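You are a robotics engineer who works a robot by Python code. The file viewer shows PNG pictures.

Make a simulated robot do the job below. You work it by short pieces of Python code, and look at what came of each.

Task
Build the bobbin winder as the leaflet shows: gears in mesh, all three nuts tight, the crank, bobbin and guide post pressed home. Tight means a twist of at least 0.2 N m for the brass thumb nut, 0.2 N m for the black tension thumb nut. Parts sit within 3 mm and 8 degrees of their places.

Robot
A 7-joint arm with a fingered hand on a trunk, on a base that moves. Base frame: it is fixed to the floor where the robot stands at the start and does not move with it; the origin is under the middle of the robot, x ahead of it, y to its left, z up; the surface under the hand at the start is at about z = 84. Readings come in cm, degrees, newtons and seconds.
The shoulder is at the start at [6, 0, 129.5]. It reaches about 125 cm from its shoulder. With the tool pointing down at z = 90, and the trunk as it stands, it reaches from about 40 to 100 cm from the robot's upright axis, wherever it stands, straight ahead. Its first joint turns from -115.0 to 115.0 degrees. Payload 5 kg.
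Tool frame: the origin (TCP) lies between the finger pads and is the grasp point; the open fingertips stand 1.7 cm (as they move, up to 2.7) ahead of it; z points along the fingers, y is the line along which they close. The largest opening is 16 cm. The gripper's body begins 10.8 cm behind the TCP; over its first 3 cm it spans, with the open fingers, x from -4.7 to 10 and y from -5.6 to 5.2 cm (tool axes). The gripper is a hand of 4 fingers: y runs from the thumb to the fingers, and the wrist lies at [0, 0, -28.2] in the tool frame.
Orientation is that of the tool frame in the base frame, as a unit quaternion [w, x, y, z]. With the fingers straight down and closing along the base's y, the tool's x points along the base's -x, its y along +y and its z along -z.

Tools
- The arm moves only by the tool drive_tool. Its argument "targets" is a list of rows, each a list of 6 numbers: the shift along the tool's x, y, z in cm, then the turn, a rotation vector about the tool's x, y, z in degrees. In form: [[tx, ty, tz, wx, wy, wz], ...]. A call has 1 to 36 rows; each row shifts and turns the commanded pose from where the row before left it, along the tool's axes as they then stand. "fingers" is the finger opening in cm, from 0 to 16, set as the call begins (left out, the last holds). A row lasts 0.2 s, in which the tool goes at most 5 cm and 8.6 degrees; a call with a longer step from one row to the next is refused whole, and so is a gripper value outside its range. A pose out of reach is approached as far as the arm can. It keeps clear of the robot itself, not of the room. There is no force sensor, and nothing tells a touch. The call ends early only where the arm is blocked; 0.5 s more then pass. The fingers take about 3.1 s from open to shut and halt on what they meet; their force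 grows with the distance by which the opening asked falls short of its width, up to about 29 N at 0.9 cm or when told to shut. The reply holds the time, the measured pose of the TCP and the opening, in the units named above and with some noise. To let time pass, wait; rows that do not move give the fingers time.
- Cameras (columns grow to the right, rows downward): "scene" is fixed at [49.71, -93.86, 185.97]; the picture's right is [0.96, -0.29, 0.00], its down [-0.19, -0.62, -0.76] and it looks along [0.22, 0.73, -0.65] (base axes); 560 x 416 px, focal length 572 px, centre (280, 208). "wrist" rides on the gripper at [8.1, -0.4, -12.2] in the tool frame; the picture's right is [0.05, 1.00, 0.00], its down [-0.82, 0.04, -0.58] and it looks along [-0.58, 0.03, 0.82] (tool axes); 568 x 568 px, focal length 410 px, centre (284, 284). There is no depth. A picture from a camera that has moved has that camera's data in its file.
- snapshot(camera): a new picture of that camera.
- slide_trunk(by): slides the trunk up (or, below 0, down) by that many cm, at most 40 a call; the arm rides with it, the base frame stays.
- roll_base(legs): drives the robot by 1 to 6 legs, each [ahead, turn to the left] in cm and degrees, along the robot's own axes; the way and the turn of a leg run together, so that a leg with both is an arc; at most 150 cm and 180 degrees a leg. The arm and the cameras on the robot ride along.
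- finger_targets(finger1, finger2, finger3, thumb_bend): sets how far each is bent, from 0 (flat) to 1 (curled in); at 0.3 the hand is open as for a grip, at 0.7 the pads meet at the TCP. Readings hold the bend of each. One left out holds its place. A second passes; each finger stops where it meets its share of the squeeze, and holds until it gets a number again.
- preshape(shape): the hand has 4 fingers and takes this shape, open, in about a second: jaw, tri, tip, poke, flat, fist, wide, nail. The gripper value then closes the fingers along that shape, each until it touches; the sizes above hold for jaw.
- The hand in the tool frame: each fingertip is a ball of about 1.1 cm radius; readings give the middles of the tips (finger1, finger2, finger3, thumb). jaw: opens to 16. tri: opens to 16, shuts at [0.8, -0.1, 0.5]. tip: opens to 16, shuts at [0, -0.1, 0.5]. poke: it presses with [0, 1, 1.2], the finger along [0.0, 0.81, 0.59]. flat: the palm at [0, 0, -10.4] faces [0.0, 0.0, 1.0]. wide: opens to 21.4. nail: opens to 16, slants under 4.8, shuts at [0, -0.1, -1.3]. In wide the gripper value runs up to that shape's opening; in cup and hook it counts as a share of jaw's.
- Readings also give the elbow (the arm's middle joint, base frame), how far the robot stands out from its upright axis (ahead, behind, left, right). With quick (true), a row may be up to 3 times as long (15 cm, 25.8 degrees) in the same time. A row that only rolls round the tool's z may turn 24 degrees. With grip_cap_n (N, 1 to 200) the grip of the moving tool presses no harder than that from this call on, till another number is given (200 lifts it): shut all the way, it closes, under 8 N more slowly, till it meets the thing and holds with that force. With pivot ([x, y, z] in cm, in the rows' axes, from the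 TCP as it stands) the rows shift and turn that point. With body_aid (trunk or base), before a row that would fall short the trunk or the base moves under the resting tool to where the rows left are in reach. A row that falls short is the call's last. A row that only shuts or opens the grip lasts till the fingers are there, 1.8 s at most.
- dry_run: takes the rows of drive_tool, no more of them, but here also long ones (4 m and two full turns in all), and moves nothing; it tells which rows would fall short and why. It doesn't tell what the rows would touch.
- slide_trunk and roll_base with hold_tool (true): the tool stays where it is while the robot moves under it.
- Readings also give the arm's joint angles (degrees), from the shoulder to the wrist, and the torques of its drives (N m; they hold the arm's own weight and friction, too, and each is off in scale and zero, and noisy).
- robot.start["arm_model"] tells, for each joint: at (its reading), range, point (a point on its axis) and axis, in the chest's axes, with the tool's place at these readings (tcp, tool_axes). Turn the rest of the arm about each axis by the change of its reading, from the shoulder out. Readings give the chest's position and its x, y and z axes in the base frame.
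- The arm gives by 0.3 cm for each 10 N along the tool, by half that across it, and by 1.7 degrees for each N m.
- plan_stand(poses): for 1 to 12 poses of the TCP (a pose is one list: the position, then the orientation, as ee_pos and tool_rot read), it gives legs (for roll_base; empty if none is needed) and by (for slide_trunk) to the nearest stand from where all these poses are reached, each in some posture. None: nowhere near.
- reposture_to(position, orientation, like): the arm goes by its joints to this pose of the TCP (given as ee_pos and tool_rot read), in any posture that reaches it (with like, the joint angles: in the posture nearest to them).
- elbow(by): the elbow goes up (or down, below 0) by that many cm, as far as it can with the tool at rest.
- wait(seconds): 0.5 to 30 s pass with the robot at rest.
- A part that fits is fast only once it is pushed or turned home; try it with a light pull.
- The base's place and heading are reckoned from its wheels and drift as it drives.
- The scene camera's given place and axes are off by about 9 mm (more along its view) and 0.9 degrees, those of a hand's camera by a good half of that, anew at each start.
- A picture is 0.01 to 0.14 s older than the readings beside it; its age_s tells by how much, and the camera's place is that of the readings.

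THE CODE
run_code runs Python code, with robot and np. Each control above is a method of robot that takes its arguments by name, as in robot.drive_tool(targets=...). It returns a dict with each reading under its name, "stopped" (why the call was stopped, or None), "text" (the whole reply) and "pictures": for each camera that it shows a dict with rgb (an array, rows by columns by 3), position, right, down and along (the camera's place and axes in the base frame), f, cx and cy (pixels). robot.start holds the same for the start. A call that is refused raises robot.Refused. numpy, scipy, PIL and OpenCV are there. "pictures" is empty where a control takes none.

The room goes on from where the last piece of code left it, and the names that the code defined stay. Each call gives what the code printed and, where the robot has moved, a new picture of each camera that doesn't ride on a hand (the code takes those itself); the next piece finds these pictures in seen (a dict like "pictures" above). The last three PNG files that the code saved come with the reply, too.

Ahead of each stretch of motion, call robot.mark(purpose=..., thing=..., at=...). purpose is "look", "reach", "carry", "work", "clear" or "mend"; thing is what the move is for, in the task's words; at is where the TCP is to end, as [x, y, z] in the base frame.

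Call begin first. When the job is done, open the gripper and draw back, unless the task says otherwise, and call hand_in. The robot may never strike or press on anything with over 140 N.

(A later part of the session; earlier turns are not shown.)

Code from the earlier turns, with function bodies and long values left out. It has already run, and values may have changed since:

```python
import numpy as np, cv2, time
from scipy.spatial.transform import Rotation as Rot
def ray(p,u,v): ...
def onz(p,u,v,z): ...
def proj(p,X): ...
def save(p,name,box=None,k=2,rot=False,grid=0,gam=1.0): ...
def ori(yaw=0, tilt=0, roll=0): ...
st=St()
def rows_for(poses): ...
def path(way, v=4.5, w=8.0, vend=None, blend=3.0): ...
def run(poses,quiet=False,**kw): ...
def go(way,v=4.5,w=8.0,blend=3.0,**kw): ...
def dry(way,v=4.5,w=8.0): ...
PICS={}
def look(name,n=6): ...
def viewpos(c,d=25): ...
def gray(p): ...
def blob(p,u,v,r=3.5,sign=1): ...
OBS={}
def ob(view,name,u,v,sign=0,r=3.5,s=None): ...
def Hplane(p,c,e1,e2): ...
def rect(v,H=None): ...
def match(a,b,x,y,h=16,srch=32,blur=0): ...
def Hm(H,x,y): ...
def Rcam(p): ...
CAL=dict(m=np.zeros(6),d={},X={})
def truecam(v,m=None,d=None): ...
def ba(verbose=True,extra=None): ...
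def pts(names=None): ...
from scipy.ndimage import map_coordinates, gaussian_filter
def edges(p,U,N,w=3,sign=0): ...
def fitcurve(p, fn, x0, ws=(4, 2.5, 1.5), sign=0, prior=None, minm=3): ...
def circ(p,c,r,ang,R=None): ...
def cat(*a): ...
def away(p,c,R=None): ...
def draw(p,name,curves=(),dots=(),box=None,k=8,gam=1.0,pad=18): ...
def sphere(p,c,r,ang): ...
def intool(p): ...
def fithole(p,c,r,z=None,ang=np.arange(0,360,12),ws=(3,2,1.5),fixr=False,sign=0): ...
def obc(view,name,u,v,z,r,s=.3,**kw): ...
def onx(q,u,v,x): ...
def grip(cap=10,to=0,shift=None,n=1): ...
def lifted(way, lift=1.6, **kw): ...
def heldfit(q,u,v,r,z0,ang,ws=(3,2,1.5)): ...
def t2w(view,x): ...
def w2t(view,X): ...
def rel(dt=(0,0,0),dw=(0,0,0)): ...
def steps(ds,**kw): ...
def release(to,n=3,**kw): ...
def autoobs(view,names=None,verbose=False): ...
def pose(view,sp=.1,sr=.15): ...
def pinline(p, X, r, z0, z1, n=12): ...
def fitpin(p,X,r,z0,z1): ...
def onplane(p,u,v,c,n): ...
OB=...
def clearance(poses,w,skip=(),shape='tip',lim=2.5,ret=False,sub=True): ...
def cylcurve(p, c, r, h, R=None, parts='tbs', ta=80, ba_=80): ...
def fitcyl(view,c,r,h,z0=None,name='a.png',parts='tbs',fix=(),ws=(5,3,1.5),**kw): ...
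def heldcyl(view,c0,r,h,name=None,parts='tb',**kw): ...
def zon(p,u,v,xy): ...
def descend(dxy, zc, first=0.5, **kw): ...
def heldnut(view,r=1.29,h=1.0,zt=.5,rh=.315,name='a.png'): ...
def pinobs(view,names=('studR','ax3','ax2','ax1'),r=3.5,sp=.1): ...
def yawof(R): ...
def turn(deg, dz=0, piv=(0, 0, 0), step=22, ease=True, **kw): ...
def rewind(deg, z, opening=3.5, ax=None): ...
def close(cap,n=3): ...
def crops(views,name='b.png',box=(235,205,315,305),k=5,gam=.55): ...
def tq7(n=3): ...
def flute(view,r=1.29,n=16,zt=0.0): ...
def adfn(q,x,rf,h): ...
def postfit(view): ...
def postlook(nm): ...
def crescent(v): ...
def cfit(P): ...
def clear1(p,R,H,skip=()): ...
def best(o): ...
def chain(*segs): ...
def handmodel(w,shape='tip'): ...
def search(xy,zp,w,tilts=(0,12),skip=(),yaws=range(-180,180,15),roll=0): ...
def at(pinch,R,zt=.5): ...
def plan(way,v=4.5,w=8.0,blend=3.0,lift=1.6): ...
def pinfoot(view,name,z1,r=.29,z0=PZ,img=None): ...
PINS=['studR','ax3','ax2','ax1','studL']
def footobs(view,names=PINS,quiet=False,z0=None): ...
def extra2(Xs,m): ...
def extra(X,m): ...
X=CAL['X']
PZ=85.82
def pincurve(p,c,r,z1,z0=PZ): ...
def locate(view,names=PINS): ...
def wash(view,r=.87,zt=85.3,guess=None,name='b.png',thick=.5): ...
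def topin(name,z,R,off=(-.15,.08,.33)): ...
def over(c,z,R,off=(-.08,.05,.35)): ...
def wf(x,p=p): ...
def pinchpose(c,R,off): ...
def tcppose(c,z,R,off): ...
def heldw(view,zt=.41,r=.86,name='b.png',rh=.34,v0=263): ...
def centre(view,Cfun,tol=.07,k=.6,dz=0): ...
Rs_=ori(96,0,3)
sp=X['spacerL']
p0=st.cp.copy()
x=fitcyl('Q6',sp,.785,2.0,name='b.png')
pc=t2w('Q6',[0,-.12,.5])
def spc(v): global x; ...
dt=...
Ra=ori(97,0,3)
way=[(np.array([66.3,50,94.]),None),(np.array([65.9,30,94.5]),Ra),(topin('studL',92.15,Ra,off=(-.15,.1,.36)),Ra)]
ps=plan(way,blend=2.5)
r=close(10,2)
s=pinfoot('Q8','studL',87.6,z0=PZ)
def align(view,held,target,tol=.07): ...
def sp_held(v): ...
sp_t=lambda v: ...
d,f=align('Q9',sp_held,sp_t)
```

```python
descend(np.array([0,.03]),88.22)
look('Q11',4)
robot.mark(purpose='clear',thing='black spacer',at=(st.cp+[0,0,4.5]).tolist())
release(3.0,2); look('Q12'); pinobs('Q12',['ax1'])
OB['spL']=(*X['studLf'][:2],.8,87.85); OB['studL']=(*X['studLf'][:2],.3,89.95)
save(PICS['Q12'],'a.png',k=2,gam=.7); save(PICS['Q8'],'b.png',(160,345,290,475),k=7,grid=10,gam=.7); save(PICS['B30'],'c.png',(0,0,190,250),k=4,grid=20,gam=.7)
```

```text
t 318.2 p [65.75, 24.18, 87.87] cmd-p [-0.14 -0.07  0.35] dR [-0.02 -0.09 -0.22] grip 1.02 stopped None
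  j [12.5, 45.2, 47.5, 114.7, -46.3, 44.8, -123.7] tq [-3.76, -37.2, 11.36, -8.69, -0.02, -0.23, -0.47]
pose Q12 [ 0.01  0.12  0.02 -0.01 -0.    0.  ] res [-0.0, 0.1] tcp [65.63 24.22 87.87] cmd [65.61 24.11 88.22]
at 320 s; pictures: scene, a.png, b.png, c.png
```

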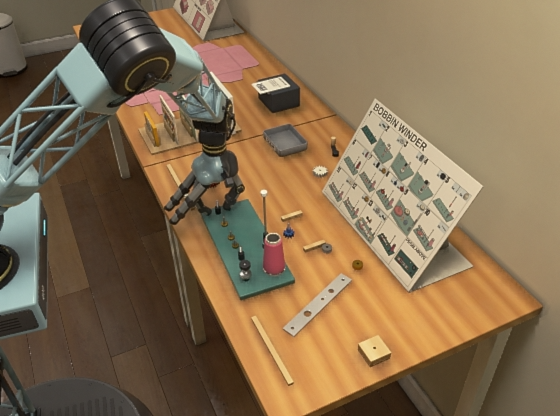

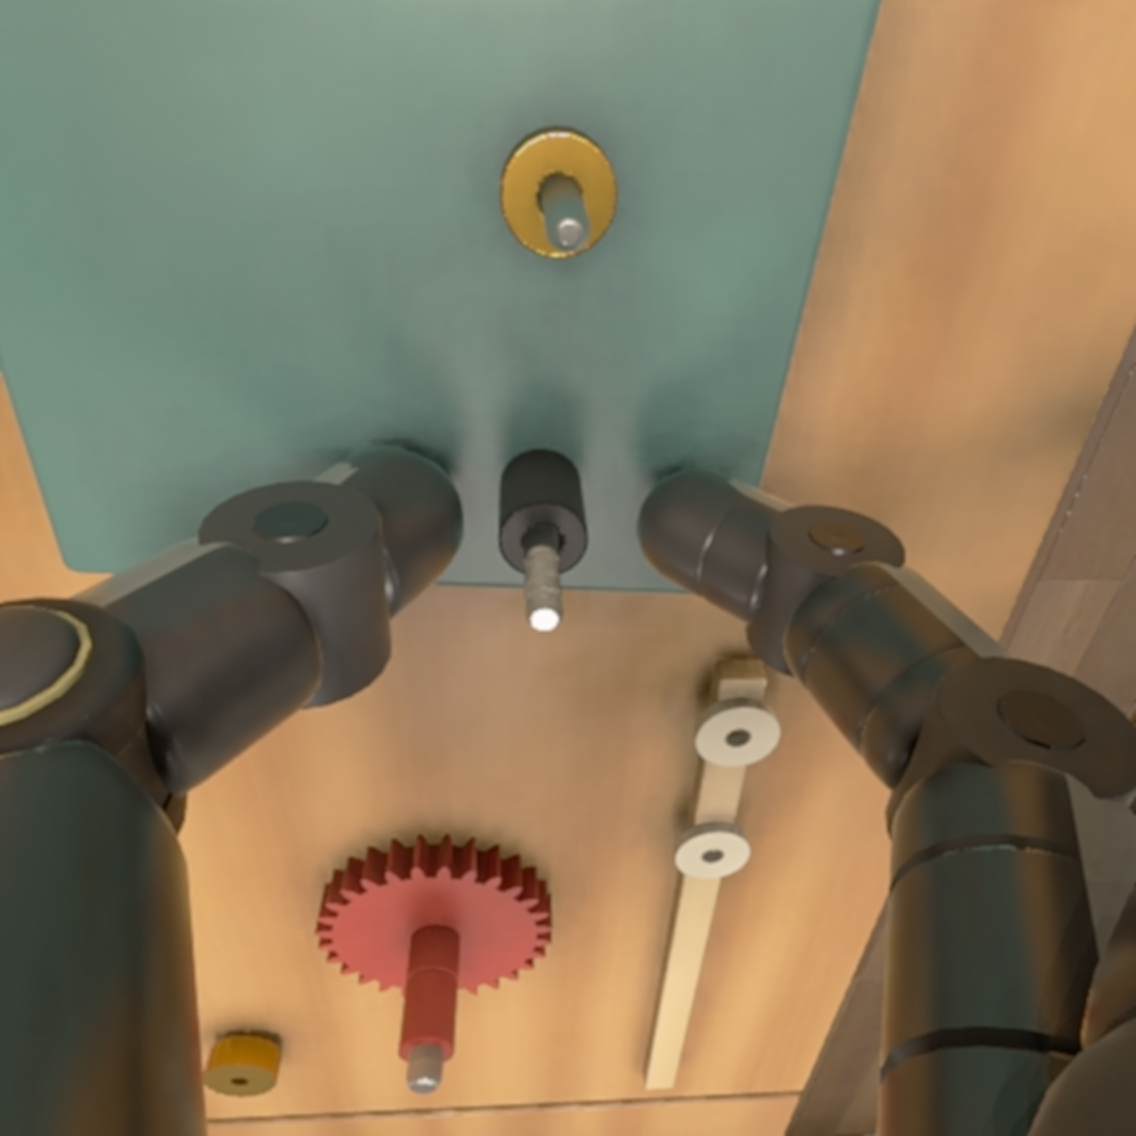

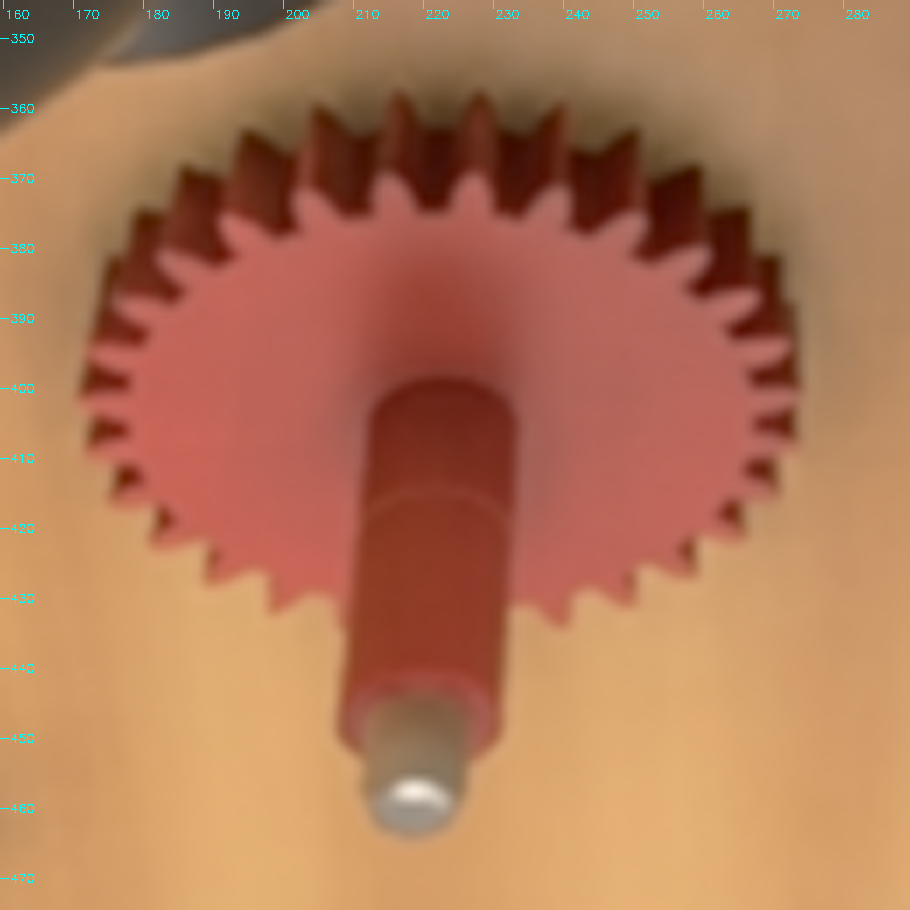

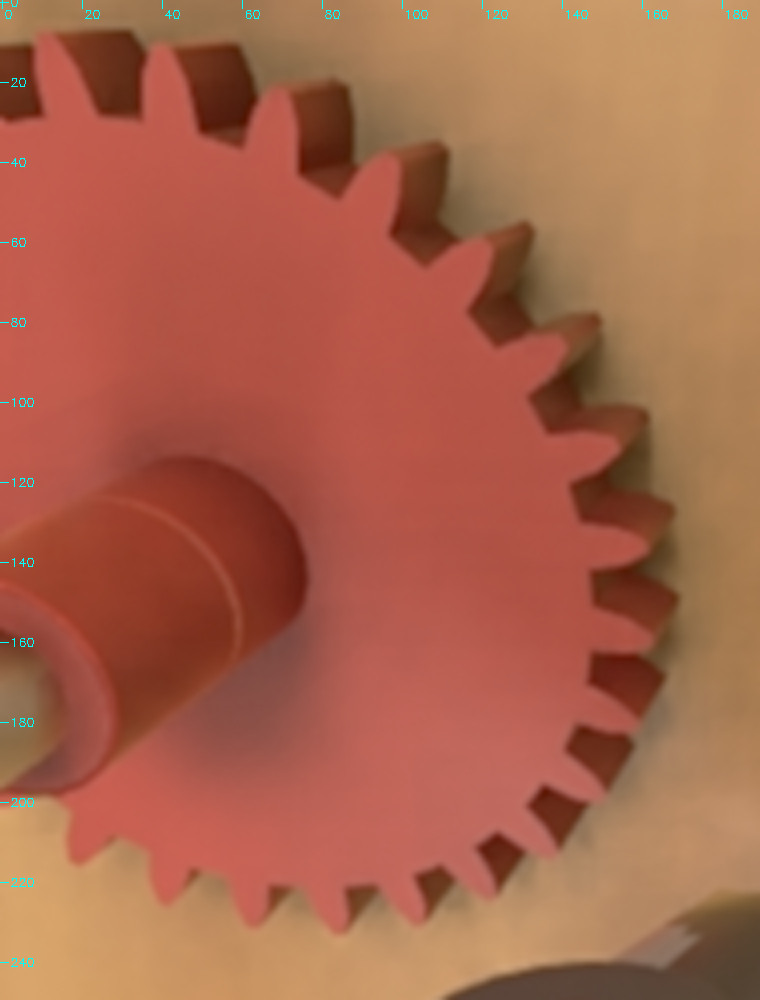

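```python
def ring(p,c,r,ch=None,n=720,R=None):
    a=np.arange(n)*2*np.pi/n; d=np.c_[np.cos(a),np.sin(a),0*a]*r
    if R is not None: d=R.apply(d)
    U=proj(p,c+d); g=gray(p) if ch is None else p['rgb']@np.array(ch,float)
    return a,map_coordinates(g,[U[:,1],U[:,0]],order=1,mode='constant',cval=np.nan)
def topview(p,c,half,name,k=60,gam=.7,R=None):
    s=np.arange(-half,half,1/k); Y,Xx=np.meshgrid(-s,-s); P=np.stack([Xx,Y,0*Y],-1).reshape(-1,3)
    if R is not None: P=R.apply(P)
    U=proj(p,P+c); im=np.stack([map_coordinates(p['rgb'][...,i].astype(float),[U[:,1],U[:,0]],order=3,mode='constant') for i in range(3)],-1).reshape(len(s),len(s),3)
    if name: save(im,name,k=1,gam=gam)
    return im
def gearcurve(p,c,N,ph,prof,R=None,teeth=None):
    # prof: rows (radius, half width) from root to tip; points on both flanks and on the root between teeth
    P=[];T=[];prof=np.array(prof,float)
    for i in (range(N) if teeth is None else teeth):
        a=ph+2*np.pi*i/N; e=np.array([np.cos(a),np.sin(a),0]); t=np.array([-np.sin(a),np.cos(a),0])
        for j in range(len(prof)-1):
            for f in (.5,):
                r,w=prof[j]+(prof[j+1]-prof[j])*f; dr,dw=prof[j+1]-prof[j]
                for sg in (1,-1): P.append(r*e+sg*w*t); T.append((dr*e+sg*dw*t)*-sg)
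        a2=a+np.pi/N; P.append(prof[0,0]*np.array([np.cos(a2),np.sin(a2),0])); T.append(np.array([-np.sin(a2),np.cos(a2),0]))
    P=np.array(P);T=np.array(T); T/=np.linalg.norm(T,axis=1)[:,None]; O=np.c_[T[:,1],-T[:,0],0*T[:,0]]
    if R is not None: P=R.apply(P);T=R.apply(T);O=R.apply(O)
    U=proj(p,c+P); D=proj(p,c+P+1e-3*T)-U; Nn=np.c_[D[:,1],-D[:,0]]; Nn/=np.linalg.norm(Nn,axis=1)[:,None]
    Nn*=np.sign(((proj(p,c+P+1e-3*O)-U)*Nn).sum(1))[:,None]
    return U,Nn
rc=np.array([*X['red'][:2],85.2])
ims=[topview(truecam(v),rc,4.6,None,k=45) for v in ('B30','Q8','Q12')]; save(np.hstack(ims),'a.png',k=1,gam=.7)
for v in ('B30','Q8','Q12','B7'):
    a,g=ring(truecam(v),rc,3.7,ch=(1,-1,0)); g=np.nan_to_num(g-np.nanmean(g)); F=np.fft.rfft(g); N=20+np.abs(F[20:40]).argmax(); print(v,N,np.degrees(-np.angle(F[N])/N))
```

```text
B30 29 -0.3617860384727934
Q8 28 1.2261663060301045
Q12 30 -5.7925981605149
B7 27 -5.9312698291774995
at 320 s; pictures: a.png
```

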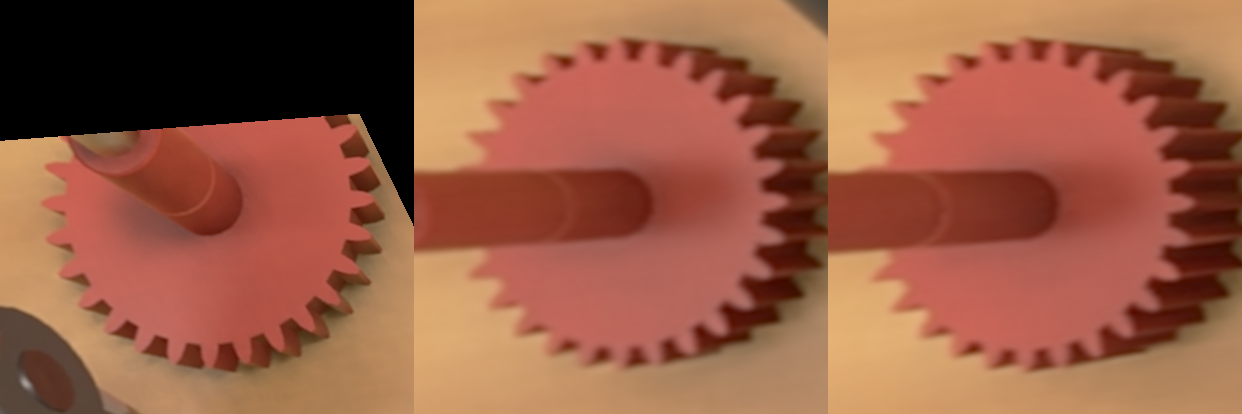

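```python
def PROF(N,m=.25,s=1.):
    rp=N*m/2; return [(rp-1.25*m,.2*s),(rp-.5*m,.18*s),(rp,.15*s),(rp+.5*m,.105*s),(rp+.95*m,.05*s)]
GP={28:PROF(28),16:PROF(16),10:PROF(10)}
def fitgear(view,c,N,ph=None,tilt=False,name=None,fixz=True,mask=None,ws=(3,2,1.5),free=False,quiet=False,R0g=None):
    p=truecam(view) if isinstance(view,str) else view; prof=np.array(GP[N]); c=np.array(c,float); R0g=Rot.identity() if R0g is None else R0g
    def fn(x,keep=None):
        R=Rot.from_rotvec([x[4],x[5],0])*R0g; pr=prof*[1+x[6],1+x[7]]
        U,Nn=gearcurve(p,x[:3],N,x[3],pr,R)
        return (U,Nn) if keep is None else (U[keep],Nn[keep])
    if ph is None:
        g=gaussian_filter(p['rgb'].astype(float),(.7,.7,0)); sm=lambda P:np.stack([map_coordinates(g[...,i],[P[:,1],P[:,0]],order=1,mode='nearest') for i in range(3)],-1)
        sc=[]
        for a in np.arange(24)/24*2*np.pi/N:
            U,Nn=fn(np.r_[c,a,0,0,0,0]); D=sm(U-1.2*Nn)-sm(U+1.2*Nn); I=sm(U-1.2*Nn); sc.append((np.linalg.norm(D,axis=1).mean()-.7*np.linalg.norm(I-np.median(I,0),axis=1).mean(),a))
        ph=max(sc)[1]
    x0=np.r_[c,ph,0,0,0,0]; U,_=fn(x0); keep=(U>4).all(1)&(U<563).all(1)
    if mask is not None: keep&=mask(U)
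    pr=lambda x:[(x[2]-c[2])*(300 if fixz else 2),x[4]*(5 if tilt else 3000),x[5]*(5 if tilt else 3000),x[6]*(10 if free else 3000),x[7]*(1 if free else 300)]
    x,E,res=fitcurve(p,lambda x:fn(x,keep),x0,ws=ws,prior=pr,minm=2)
    if not quiet: print('gear',N,view if isinstance(view,str) else '',np.round(x[:3],3),'phase',round(np.degrees(x[3])%(360/N),2),'tilt',np.degrees(x[4:6]),'scale',np.round(x[6:],3),'res',round(res,2))
    if name: draw(p,name,[fn(x,keep)[0]],[E],k=8,gam=.7,pad=10)
    return x
g1=fitgear('B30',[66.4,41.1,85.1],28,name='a.png',free=True)
g2=fitgear('Q8',[66.4,41.1,85.1],28,name='b.png',free=True)
g3=fitgear('Q12',[66.4,41.1,85.1],28,free=True)
p=truecam('Q8'); 
for u,v in ((222.5,398.5),(220.8,414),(219.5,440.5),(218.5,459)):
    o,d=ray(p,u,v); print([np.round(o+d*(yy-o[1])/d[1],2) for yy in (g2[1]-.72,g2[1])])
```

```text
gear 28 B30 [66.5  41.22 85.1 ] phase 0.81 tilt [-0.  0.] scale [ 0.01 -0.  ] res 0.14
gear 28 Q8 [66.4  41.36 85.1 ] phase 0.78 tilt [-0.  0.] scale [0.01 0.1 ] res 0.19
gear 28 Q12 [66.31 41.44 85.1 ] phase 1.17 tilt [0. 0.] scale [ 0.06 -0.89] res 0.67
[array([66.5 , 40.64, 85.08]), array([66.47, 41.36, 84.49])]
[array([66.53, 40.64, 86.4 ]), array([66.5 , 41.36, 85.86])]
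[array([66.47, 40.64, 88.45]), array([66.44, 41.36, 87.97])]
[array([66.44, 40.64, 89.74]), array([66.41, 41.36, 89.3 ])]
at 320 s; pictures: a.png, b.png
```

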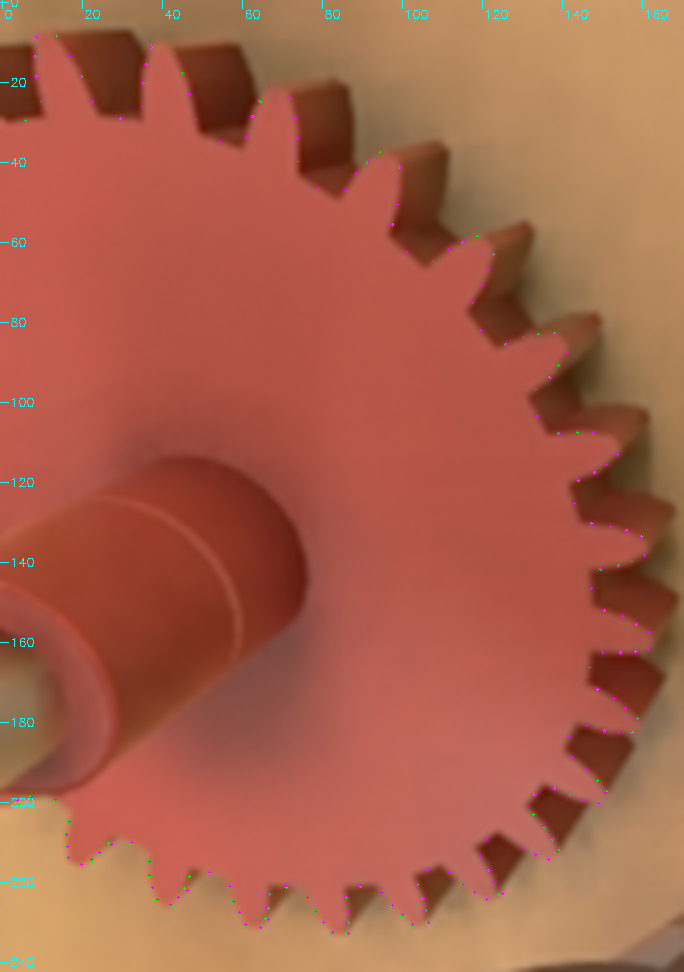

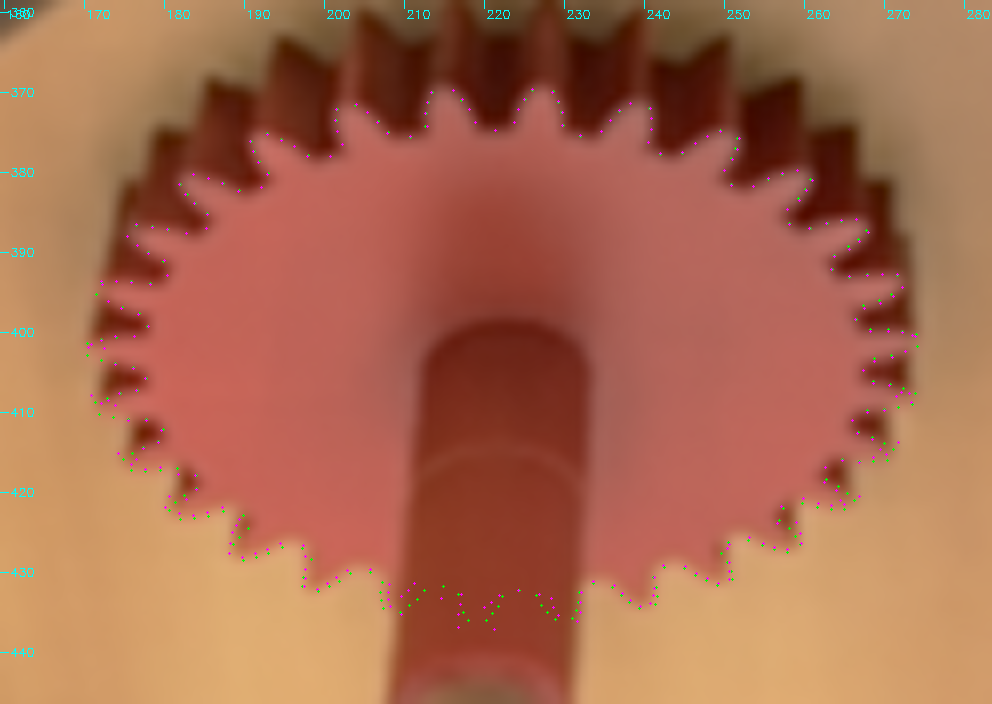

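```python
GP[28]=np.array(PROF(28))*[1.005,1.03]
rc=np.array([66.45,41.25,85.1]); Rg=ori(96,0,2.5)
OB['red']=(66.45,41.25,.72,89.5); OB['redG']=(66.45,41.25,3.8,85.12)
p0=st.cp.copy()
way=[(p0+[0,0,4.3],None),(over(rc,92.0,Rg),Rg),(over(rc,87.05,Rg,off=(-.12,.02,.38)),Rg)]
ps=plan(way,v=3.2,lift=0,blend=1.6); clearance(ps,3.0,lim=2.5); print(len(ps))
robot.mark(purpose='reach',thing='red gear',at=[66.45,41.25,87.55])
run(ps)
look('R1'); 
shaft=lambda U:~((np.abs(U[:,0]-273)<32)&(U[:,1]>230))
def notdark(view,thr=.0):
    im=gaussian_filter(PICS[view]['rgb'].astype(float),(2,2,0))
    def m(U):
        c=np.stack([map_coordinates(im[...,i],[U[:,1],U[:,0]],order=1,mode='nearest') for i in range(3)],-1); return c[:,0]>1.45*c[:,1]
    return m
nd=notdark('R1'); g=fitgear('R1',rc,28,ph=np.radians(.8),mask=lambda U:nd(U)&shaft(U),name='b.png',ws=(5,3,1.5))
print('pinch',t2w('R1',[0,-.12,.5]),'off',st.cR.inv().apply(np.r_[g[:2]-t2w('R1',[0,-.12,.5])[:2],0])); save(PICS['R1'],'a.png',k=2,gam=.7)
```

```text
clear 10 [('red', 0.61, 'ttip', 9), ('spL', 0.88, 'ttip', 0), ('studL', 0.98, 'ttip', 0), ('redG', 1.02, 'ttip', 9), ('ww2', 1.63, 'idle', 9), ('strip', 1.99, 'idle', 9), ('table', 2.06, 'ttip', 9), ('plate', 2.2, 'ttip', 0)]
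10
t 322.6 p [66.32, 41.25, 87.39] cmd-p [-0.07  0.01  0.54] dR [-0.21 -0.03  0.  ] grip 3.06 stopped None
  j [-4.8, 51.9, 46.6, 100.3, -45.3, 50.9, -114.4] tq [-3.06, -42.3, 12.48, -9.62, 0.06, -0.13, -0.54]
gear 28 R1 [66.44 41.24 85.1 ] phase 0.84 tilt [-0. -0.] scale [ 0. -0.] res 0.19
pinch [66.45 41.22 86.87] off [-0.02  0.01  0.  ]
at 323 s; pictures: scene, b.png, a.png
```

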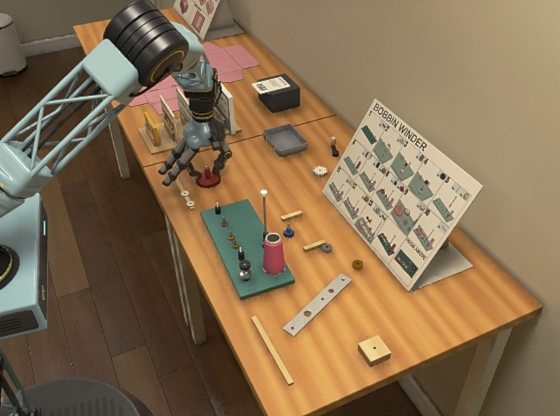

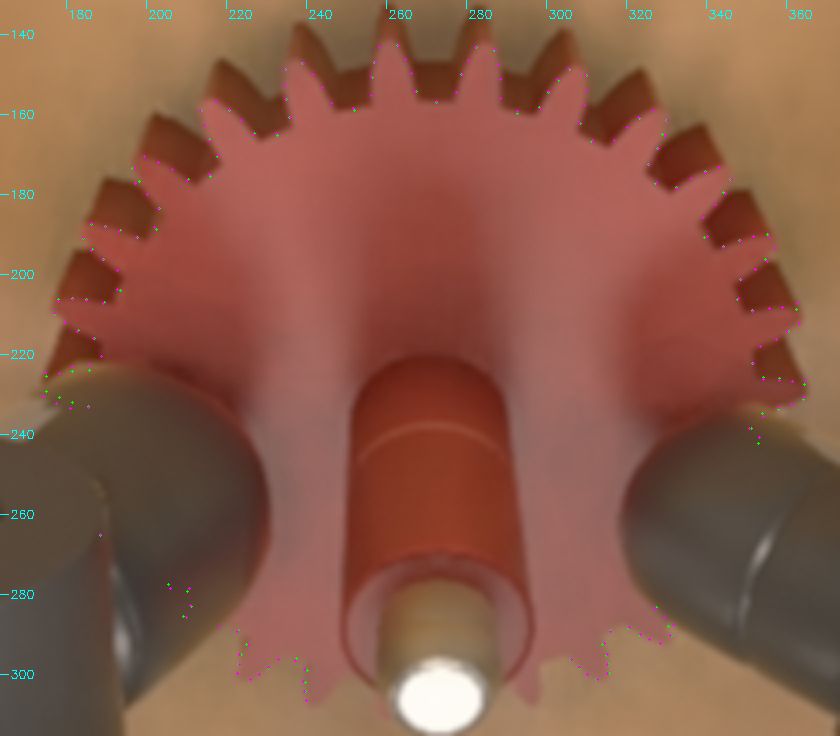

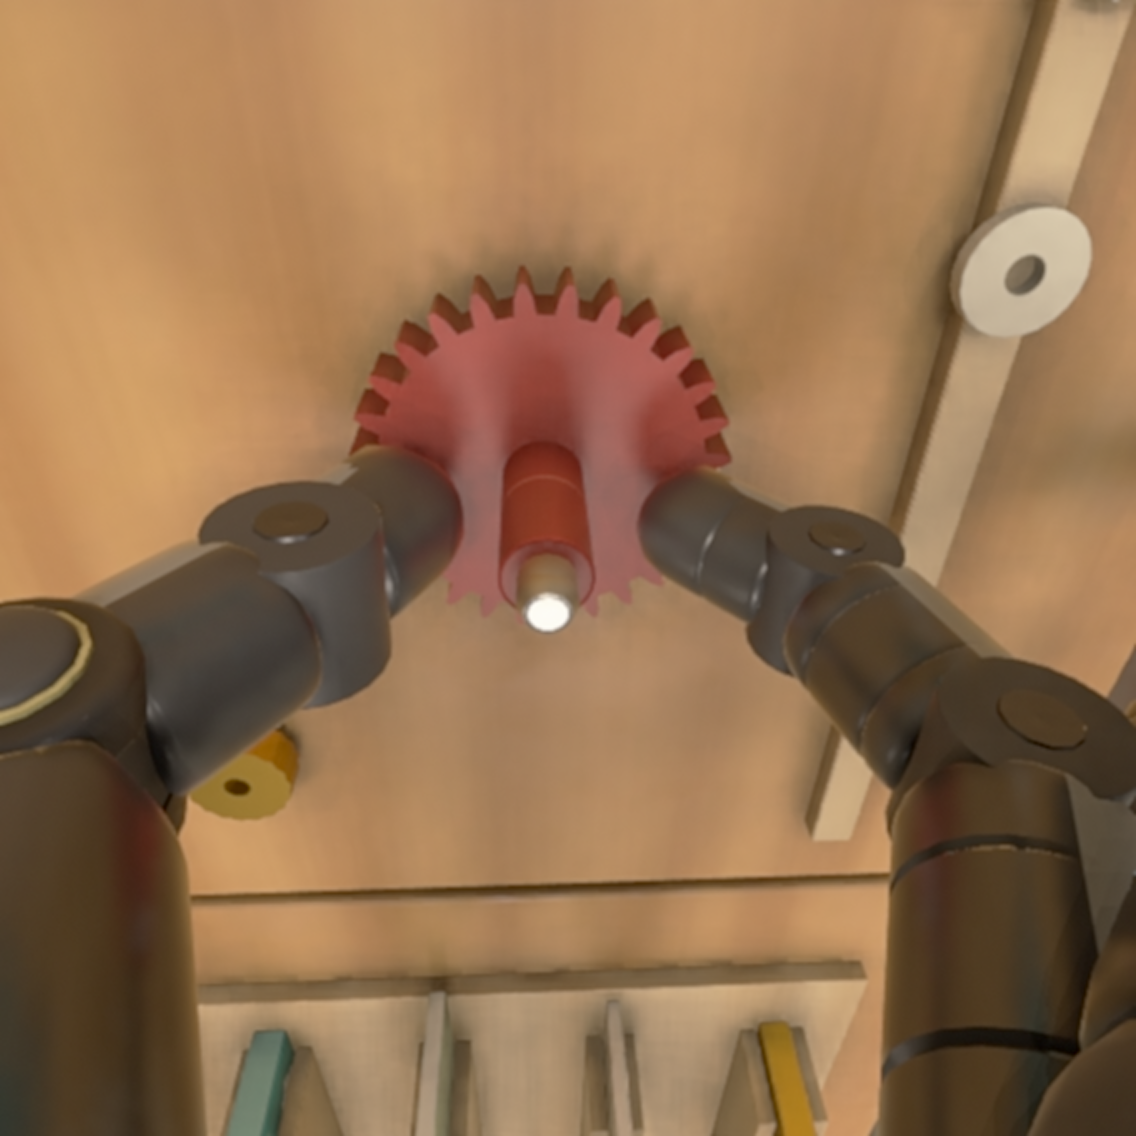

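```python
def topobs(view,names=PINS,quiet=False,rt=.2):
    p=truecam(view); g=gaussian_filter(gray(p),.8); got=[]
    for n in names:
        c=CAL['X'].get(n+'t',np.r_[CAL['X'][n+'f'][:2],CAL['X'][n][2]+.04]); uv=proj(p,c); d=(c-p['position'])@p['along']
        if d<3 or d>26 or not(12<uv[0]<556 and 12<uv[1]<556): continue
        r=.235 if 'stud' in n else rt; ang=np.arange(0,360,20); U,N=circ(p,c,r,ang); sm=lambda P:map_coordinates(g,[P[:,1],P[:,0]],order=1,mode='nearest'); bst=(0,)
        for du in np.arange(-6,6.1,1):
            for dv in np.arange(-6,6.1,1):
                s=np.percentile(sm(U+[du,dv]-1.3*N)-sm(U+[du,dv]+1.3*N),25)
                if s>bst[0]: bst=(s,du,dv)
        if bst[0]<14: continue
        C,rr,E,res=fithole(p,onz(p,uv[0]+bst[1],uv[1]+bst[2],c[2]),r,ws=(2,1.5),ang=np.arange(0,360,12))
        if res<.25 and abs(rr-r)<.045:
            u2=proj(p,C); OBS[(view,n+'t')]=(u2[0],u2[1],.4); got.append((n,np.round(u2-uv,1).tolist(),round(rr,2)))
    if not quiet: print('tops',view,got)
VS=[v for v in PICS if v[0] in 'BQ' and v in CAL['d'] and any(k[0]==v and k[1].endswith('f') for k in OBS)]+['Q12']
for v in VS:
    for n in PINS: OBS.pop((v,n),None)
    pose_=None
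    topobs(v)
```

```text
tops Q3 []
tops Q4 []
tops Q5 [('studR', [0.1, -0.3], np.float64(0.2))]
tops B4 [('studR', [0.6, -0.2], np.float64(0.2))]
tops B5 [('studR', [-0.1, 1.4], np.float64(0.2)), ('ax3', [-0.0, 0.7], np.float64(0.16))]
tops B9 [('ax3', [-0.1, -0.2], np.float64(0.17)), ('ax1', [0.1, 0.5], np.float64(0.16))]
tops B10 [('ax3', [0.4, 2.3], np.float64(0.17)), ('ax1', [0.4, -0.3], np.float64(0.16))]
tops B11 [('ax3', [0.0, 0.4], np.float64(0.17)), ('ax1', [0.4, 0.4], np.float64(0.16))]
tops B12 [('ax3', [0.3, -0.1], np.float64(0.17)), ('ax1', [0.5, -0.8], np.float64(0.16))]
tops B13 [('studR', [0.1, -1.5], np.float64(0.21)), ('ax3', [0.1, -0.8], np.float64(0.16)), ('ax2', [0.2, -0.0], np.float64(0.17))]
tops B15 [('studR', [0.1, 0.5], np.float64(0.21)), ('ax3', [0.1, -0.2], np.float64(0.16)), ('ax2', [0.2, 0.1], np.float64(0.17))]
tops B16 [('studR', [0.2, 2.2], np.float64(0.2)), ('ax1', [0.2, 0.1], np.float64(0.16))]
tops B22 [('ax1', [0.4, -1.0], np.float64(0.16)), ('studL', [0.6, -0.0], np.float64(0.21))]
tops B23 []
tops B26 [('ax3', [0.3, 0.0], np.float64(0.17))]
tops B27 [('ax3', [0.2, -0.2], np.float64(0.16)), ('ax2', [-0.1, 0.9], np.float64(0.16)), ('ax1', [0.0, 0.5], np.float64(0.16))]
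tops B33 [('ax2', [-0.4, 0.5], np.float64(0.16)), ('studL', [0.2, 0.8], np.float64(0.21))]
tops Q8 [('ax1', [0.4, 1.5], np.float64(0.17))]
tops Q9 [('ax1', [-0.1, 0.3], np.float64(0.17))]
tops Q12 [('studL', [1.3, 2.7], np.float64(0.22))]
at 323 s; pictures: none, as the robot has not moved
```

```python
for n,z in zip(PINS,(90.02,87.96,88.31,88.57,90.0)): CAL['X'][n+'t']=np.r_[CAL['X'][n+'f'][:2],z]
def topobs(view,names=PINS,quiet=False,sw=6):
    p=truecam(view); g=gaussian_filter(gray(p),.8); got=[]
    for n in names:
        OBS.pop((view,n+'t'),None)
        c=CAL['X'][n+'t']; uv=proj(p,c); d=(c-p['position'])@p['along']
        if d<3 or d>26 or not(9<uv[0]<559 and 9<uv[1]<559): continue
        r=.21 if 'stud' in n else .165; ang=np.arange(0,360,20); U,N=circ(p,c,r,ang); sm=lambda P:map_coordinates(g,[P[:,1],P[:,0]],order=1,mode='nearest'); bst=(0,)
        for du in np.arange(-sw,sw+.1,1):
            for dv in np.arange(-sw,sw+.1,1):
                s=np.percentile(sm(U+[du,dv]-1.3*N)-sm(U+[du,dv]+1.3*N),25)
                if s>bst[0]: bst=(s,du,dv)
        if bst[0]<10: continue
        C,rr,E,res=fithole(p,onz(p,uv[0]+bst[1],uv[1]+bst[2],c[2]),r,ws=(2,1.5),ang=np.arange(0,360,12))
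        if res<.3 and abs(rr-r)<.035:
            u2=proj(p,C); OBS[(view,n+'t')]=(u2[0],u2[1],.4); got.append((n,np.round(u2-uv,1).tolist()))
    if not quiet: print('tops',view,got)
def locate(view,feet=(),tops=PINS):
    for n in PINS: OBS.pop((view,n+'f'),None); OBS.pop((view,n),None)
    if feet: footobs(view,feet)
    topobs(view,tops); pose(view,sp=.08)
r=close(16,3); print(r['grip_width'],r['fingertips'])
del OB['red'],OB['redG']
Ra=ori(94,0,2.5)
way=[(np.array([66.3,39,94.6]),None),(np.array([66.1,19.2,94.8]),Ra),(topin('ax1',91.9,Ra,off=(-.15,.08,.38)),Ra)]
ps=plan(way,v=3.6,blend=1.5); print(np.round([p for p,R in ps],1))
```

```text
1.22 [[3.0, 10.8, -0.25], [-0.03, 1.56, 0.66], [-2.98, 10.3, 0.21], [-0.01, -1.86, 0.24]]
[[66.3 41.3 88.4]
 [66.3 41.3 89.5]
 [66.3 40.6 91.1]
 [66.3 38.9 94.1]
 [66.3 35.6 94.6]
 [66.2 32.2 94.7]
 [66.2 28.7 94.7]
 [66.2 25.3 94.7]
 [66.1 21.8 94.8]
 [66.1 19.3 94.1]
 [66.1 19.  92.8]]
at 325 s; pictures: scene
```

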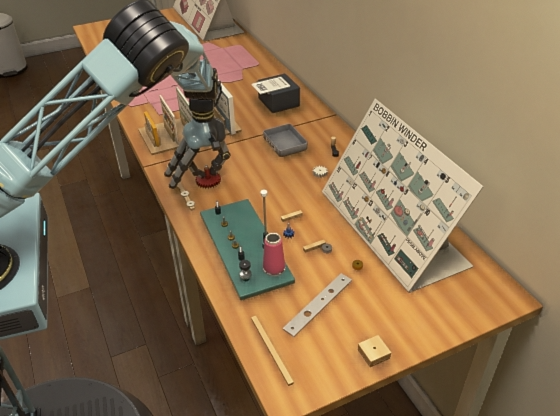

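```python
robot.mark(purpose='carry',thing='red gear',at=[66.33,18.95,89.7])
run(ps)
def heldred(view,ph,name='b.png'):
    nd=notdark(view); p=truecam(view); c=t2w(view,[0,-.2,2.27])
    g=fitgear(view,c,28,ph=ph,mask=lambda U:nd(U)&shaft(U),name=name,ws=(5,3,1.5),tilt=True,fixz=False)
    R=Rot.from_rotvec([g[4],g[5],0]); foot=g[:3]-R.apply([0,0,1.0]); print('tool',w2t(view,g[:3]),'foot',foot); return foot,g
look('R2'); locate('R2',tops=['ax2','ax3']); f,g=heldred('R2',np.radians(.84-2)); print('needed',X['ax1f'][:2]-f[:2]); save(PICS['R2'],'a.png',k=2,gam=.7)
```

```text
t 327.5 p [66.08, 18.92, 92.45] cmd-p [0.02 0.1  0.33] dR [ 0.09 -0.25  0.35] grip 1.22 stopped None
  j [20.6, 40.2, 51.2, 116.7, -42.2, 46.9, -127.5] tq [-4.62, -33.66, 10.97, -10.07, 0.11, 0.04, -0.53]
tops R2 [('ax2', [-2.3, -2.7])]
pose R2 [-0.08  0.07  0.01  0.01  0.02 -0.02] res [0.1, 0.1] tcp [66.09 18.97 92.34] cmd [66.1  19.02 92.78]
gear 28 R2 [66.15 18.94 90.17] phase 11.03 tilt [-0.21 -0.68] scale [ 0. -0.] res 0.14
tool [ 0.02 -0.16  2.17] foot [66.17 18.94 89.17]
needed [0.16 0.01]
at 327 s; pictures: scene, b.png, a.png
```

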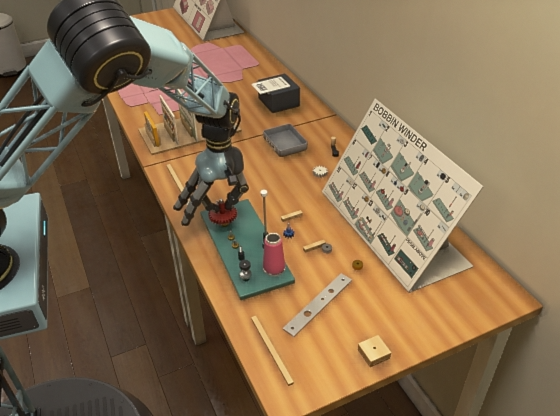

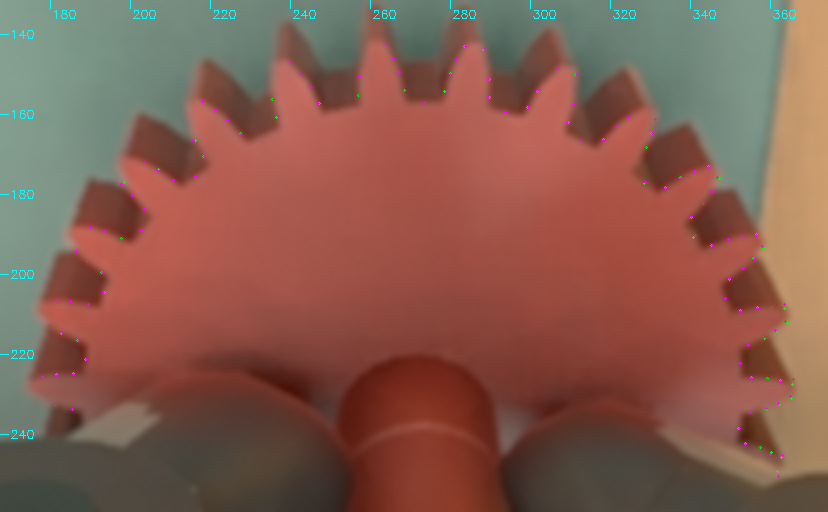

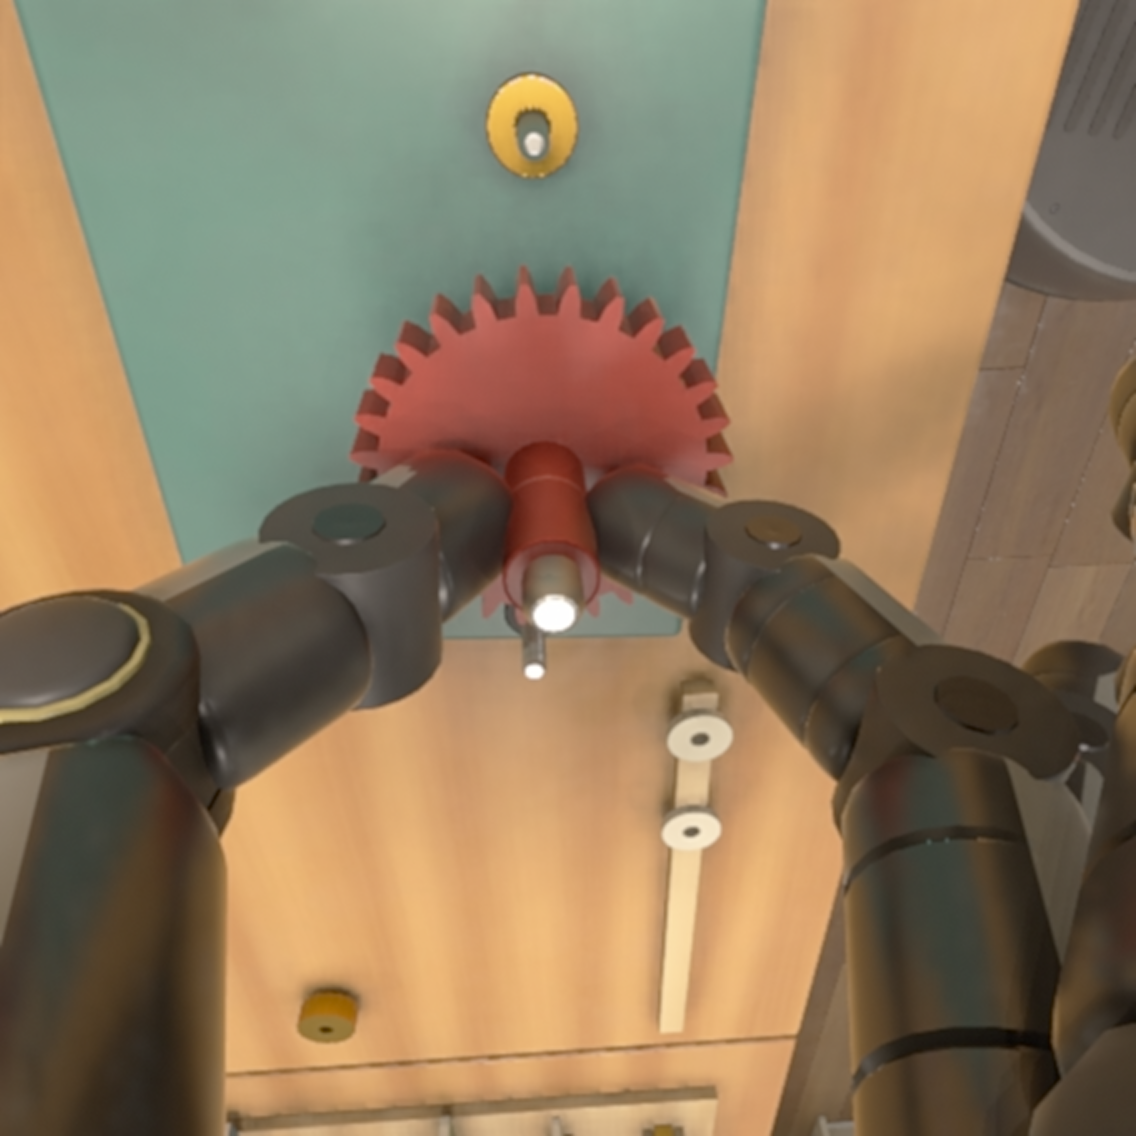

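```python
locate('R2',tops=['ax2','studL']); f,g=heldred('R2',np.radians(11.03),name=None); d=X['ax1f'][:2]-f[:2]; print('needed',d)
steps([np.r_[d*.55,-.25]],quiet=True)
look('R3'); locate('R3',tops=['ax2','studL']); f,g=heldred('R3',np.radians(11.03),name=None); d=X['ax1f'][:2]-f[:2]; print('needed',d)
assert np.linalg.norm(d)<.12
descend(d*.5,st.cp[2]-1.1)
look('R4'); locate('R4',tops=['ax2','studL']); f,g=heldred('R4',np.radians(11.03)); d=X['ax1f'][:2]-f[:2]; print('needed',d)
```

```text
tops R2 [('ax2', [-0.1, -0.1]), ('studL', [0.1, -1.1])]
pose R2 [-0.08  0.06  0.08  0.03  0.02 -0.03] res [0.1, -0.0, -0.0, 0.1] tcp [66.1  18.96 92.41] cmd [66.1  19.02 92.78]
gear 28 R2 [66.16 18.93 90.24] phase 10.99 tilt [-0.26 -0.74] scale [ 0. -0.] res 0.14
tool [ 0.02 -0.16  2.16] foot [66.17 18.93 89.24]
needed [0.15 0.02]
tops R3 [('ax2', [-1.6, -1.0]), ('studL', [-0.8, -1.9])]
pose R3 [-0.05  0.01  0.1   0.03  0.02 -0.05] res [0.1, -0.1, -0.1, 0.2] tcp [66.24 18.96 92.11] cmd [66.18 19.03 92.53]
gear 28 R3 [66.31 18.93 89.94] phase 11.0 tilt [-0.27 -0.73] scale [ 0. -0.] res 0.14
tool [ 0.02 -0.16  2.16] foot [66.32 18.93 88.94]
needed [0.01 0.02]
t 328.8 p [66.27, 18.92, 91.04] cmd-p [-0.08  0.12  0.39] dR [ 0.17 -0.17  0.19] grip 1.22 stopped None
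  j [19.6, 41.2, 49.9, 116.8, -43.5, 45.9, -126.7] tq [-4.27, -34.66, 11.6, -9.14, 0.21, -0.09, -0.47]
tops R4 [('ax2', [-1.9, -0.0]), ('studL', [-1.3, 0.8])]
pose R4 [-0.06 -0.   -0.05 -0.02  0.01 -0.02] res [0.0, 0.0, -0.0, -0.1] tcp [66.2  19.02 91.07] cmd [66.19 19.04 91.43]
gear 28 R4 [66.28 18.95 88.9 ] phase 11.06 tilt [-1.54 -1.31] scale [ 0. -0.] res 0.1
tool [ 0.07 -0.19  2.16] foot [66.31 18.92 87.9 ]
needed [0.02 0.03]
at 329 s; pictures: scene, b.png
```

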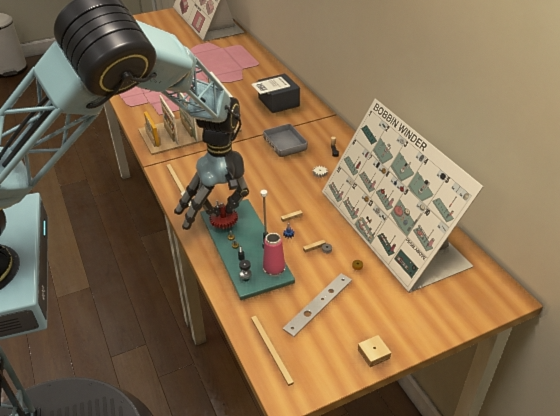

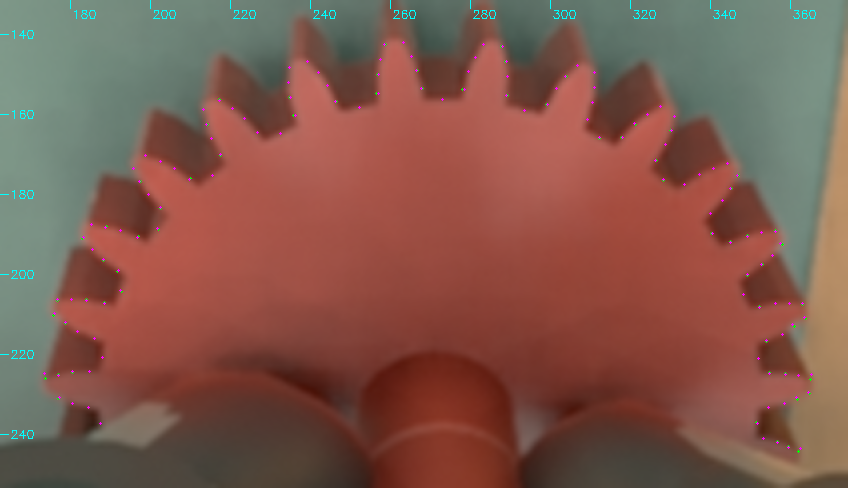

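```python
descend(np.array([.02,0]),st.cp[2]-1.45)
look('R5'); locate('R5',tops=['ax2','ax3','studL']); f,g=heldred('R5',np.radians(11.03),name=None)
robot.mark(purpose='clear',thing='red gear',at=(st.cp+[0,0,4.5]).tolist())
release(3.0,2)
look('R6'); locate('R6',tops=['ax2','ax3','studL']); f,gR=heldred('R6',np.radians(11.03),name='c.png')
OB['red']=(*X['ax1f'][:2],.73,91.85); OB['redG']=(*X['ax1f'][:2],3.77,87.45)
vs=[]
for v in PICS:
    p=PICS[v]
    if p['f']>500: continue
    q=truecam(v); c=np.r_[X['blue'][:2],85.1]; d=(c-q['position'])@q['along']; uv=proj(q,c)
    if 3<d<40 and 30<uv[0]<540 and 30<uv[1]<540:
        col=p['rgb'][int(uv[1])-10:int(uv[1])+10,int(uv[0])-10:int(uv[0])+10].reshape(-1,3)
        if np.mean(col[:,2]>col[:,0]*1.2)>.3: vs.append((round(d,1),v,np.round(uv)))
print(sorted(vs,key=lambda a:a[0]))
sel=[a for a in sorted(vs,key=lambda a:a[0])][:6]
ims=[]
for d,v,uv in sel:
    u0,v0=int(uv[0]),int(uv[1]); im=np.pad(PICS[v]['rgb'],((80,80),(80,80),(0,0))); ims.append(im[v0+80-40:v0+80+70,u0+80-50:u0+80+50])
save(np.vstack([np.hstack(ims[:3]),np.hstack(ims[3:6])]),'a.png',k=4,gam=.7)
```

```text
t 329.8 p [66.21, 19.0, 89.75] cmd-p [-0.    0.04  0.23] dR [ 0.17 -0.17  0.35] grip 1.22 stopped None
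  j [18.7, 42.2, 48.7, 116.9, -44.6, 44.8, -125.8] tq [-5.32, -32.7, 11.08, -8.45, 0.53, -0.08, -0.58]
tops R5 [('ax2', [2.0, 1.6]), ('studL', [1.8, -0.1])]
pose R5 [ 0.07 -0.04  0.04  0.01  0.01 -0.04] res [0.0, -0.1, -0.1, 0.1] tcp [66.24 19.01 89.77] cmd [66.21 19.04 89.98]
gear 28 R5 [66.31 18.95 87.64] phase 11.07 tilt [-0.43 -0.71] scale [ 0. -0.] res 0.09
tool [ 0.05 -0.17  2.12] foot [66.32 18.94 86.64]
tops R6 [('ax2', [-1.6, -1.3]), ('studL', [-0.6, -0.9])]
pose R6 [-0.04  0.03  0.02  0.    0.01 -0.08] res [0.1, 0.0, -0.1, 0.0] tcp [66.17 19.05 89.68] cmd [66.21 19.04 89.98]
gear 28 R6 [66.31 18.94 87.63] phase 11.17 tilt [-0.17 -0.18] scale [ 0. -0.] res 0.09
tool [ 0.11 -0.23  2.04] foot [66.32 18.93 86.63]
[(np.float64(25.6), 'Q4', array([480., 297.])), (np.float64(26.2), 'Q3', array([471., 280.])), (np.float64(27.9), 'N13', array([106., 417.])), (np.float64(27.9), 'N13b', array([106., 417.])), (np.float64(28.0), 'N12', array([105., 417.])), (np.float64(28.2), 'H1', array([459., 292.])), (np.float64(28.3), 'N11', array([109., 417.])), (np.float64(28.6), 'N10', array([113., 414.])), (np.float64(28.9), 'P9', array([385., 111.])), (np.float64(28.9), 'P11', array([383., 111.])), (np.float64(28.9), 'P12', array([385., 111.])), (np.float64(28.9), 'P13', array([385., 111.])), (np.float64(28.9), 'P14', array([385., 112.])), (np.float64(29.1), 'P8', array([385., 112.])), (np.float64(29.4), 'P10', array([383., 109.])), (np.float64(29.8), 'P7', array([382., 108.])), (np.float64(30.5), 'P6', array([379., 105.])), (np.float64(31.8), 'H10', array([361., 184.])), (np.float64(31.8), 'H11', array([361., 184.])), (np.float64(32.2), 'H9', array([361., 192.])), (np.float64(32.7), 'P5', array([372.,  99.])), (np.float64(33.6), 'H8', array([356., 213.])), (np.float64(35.3), 'G8',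 array([306., 319.])), (np.float64(36.0), 'G7', array([306., 304.]))]
at 332 s; pictures: scene, c.png, a.png
```

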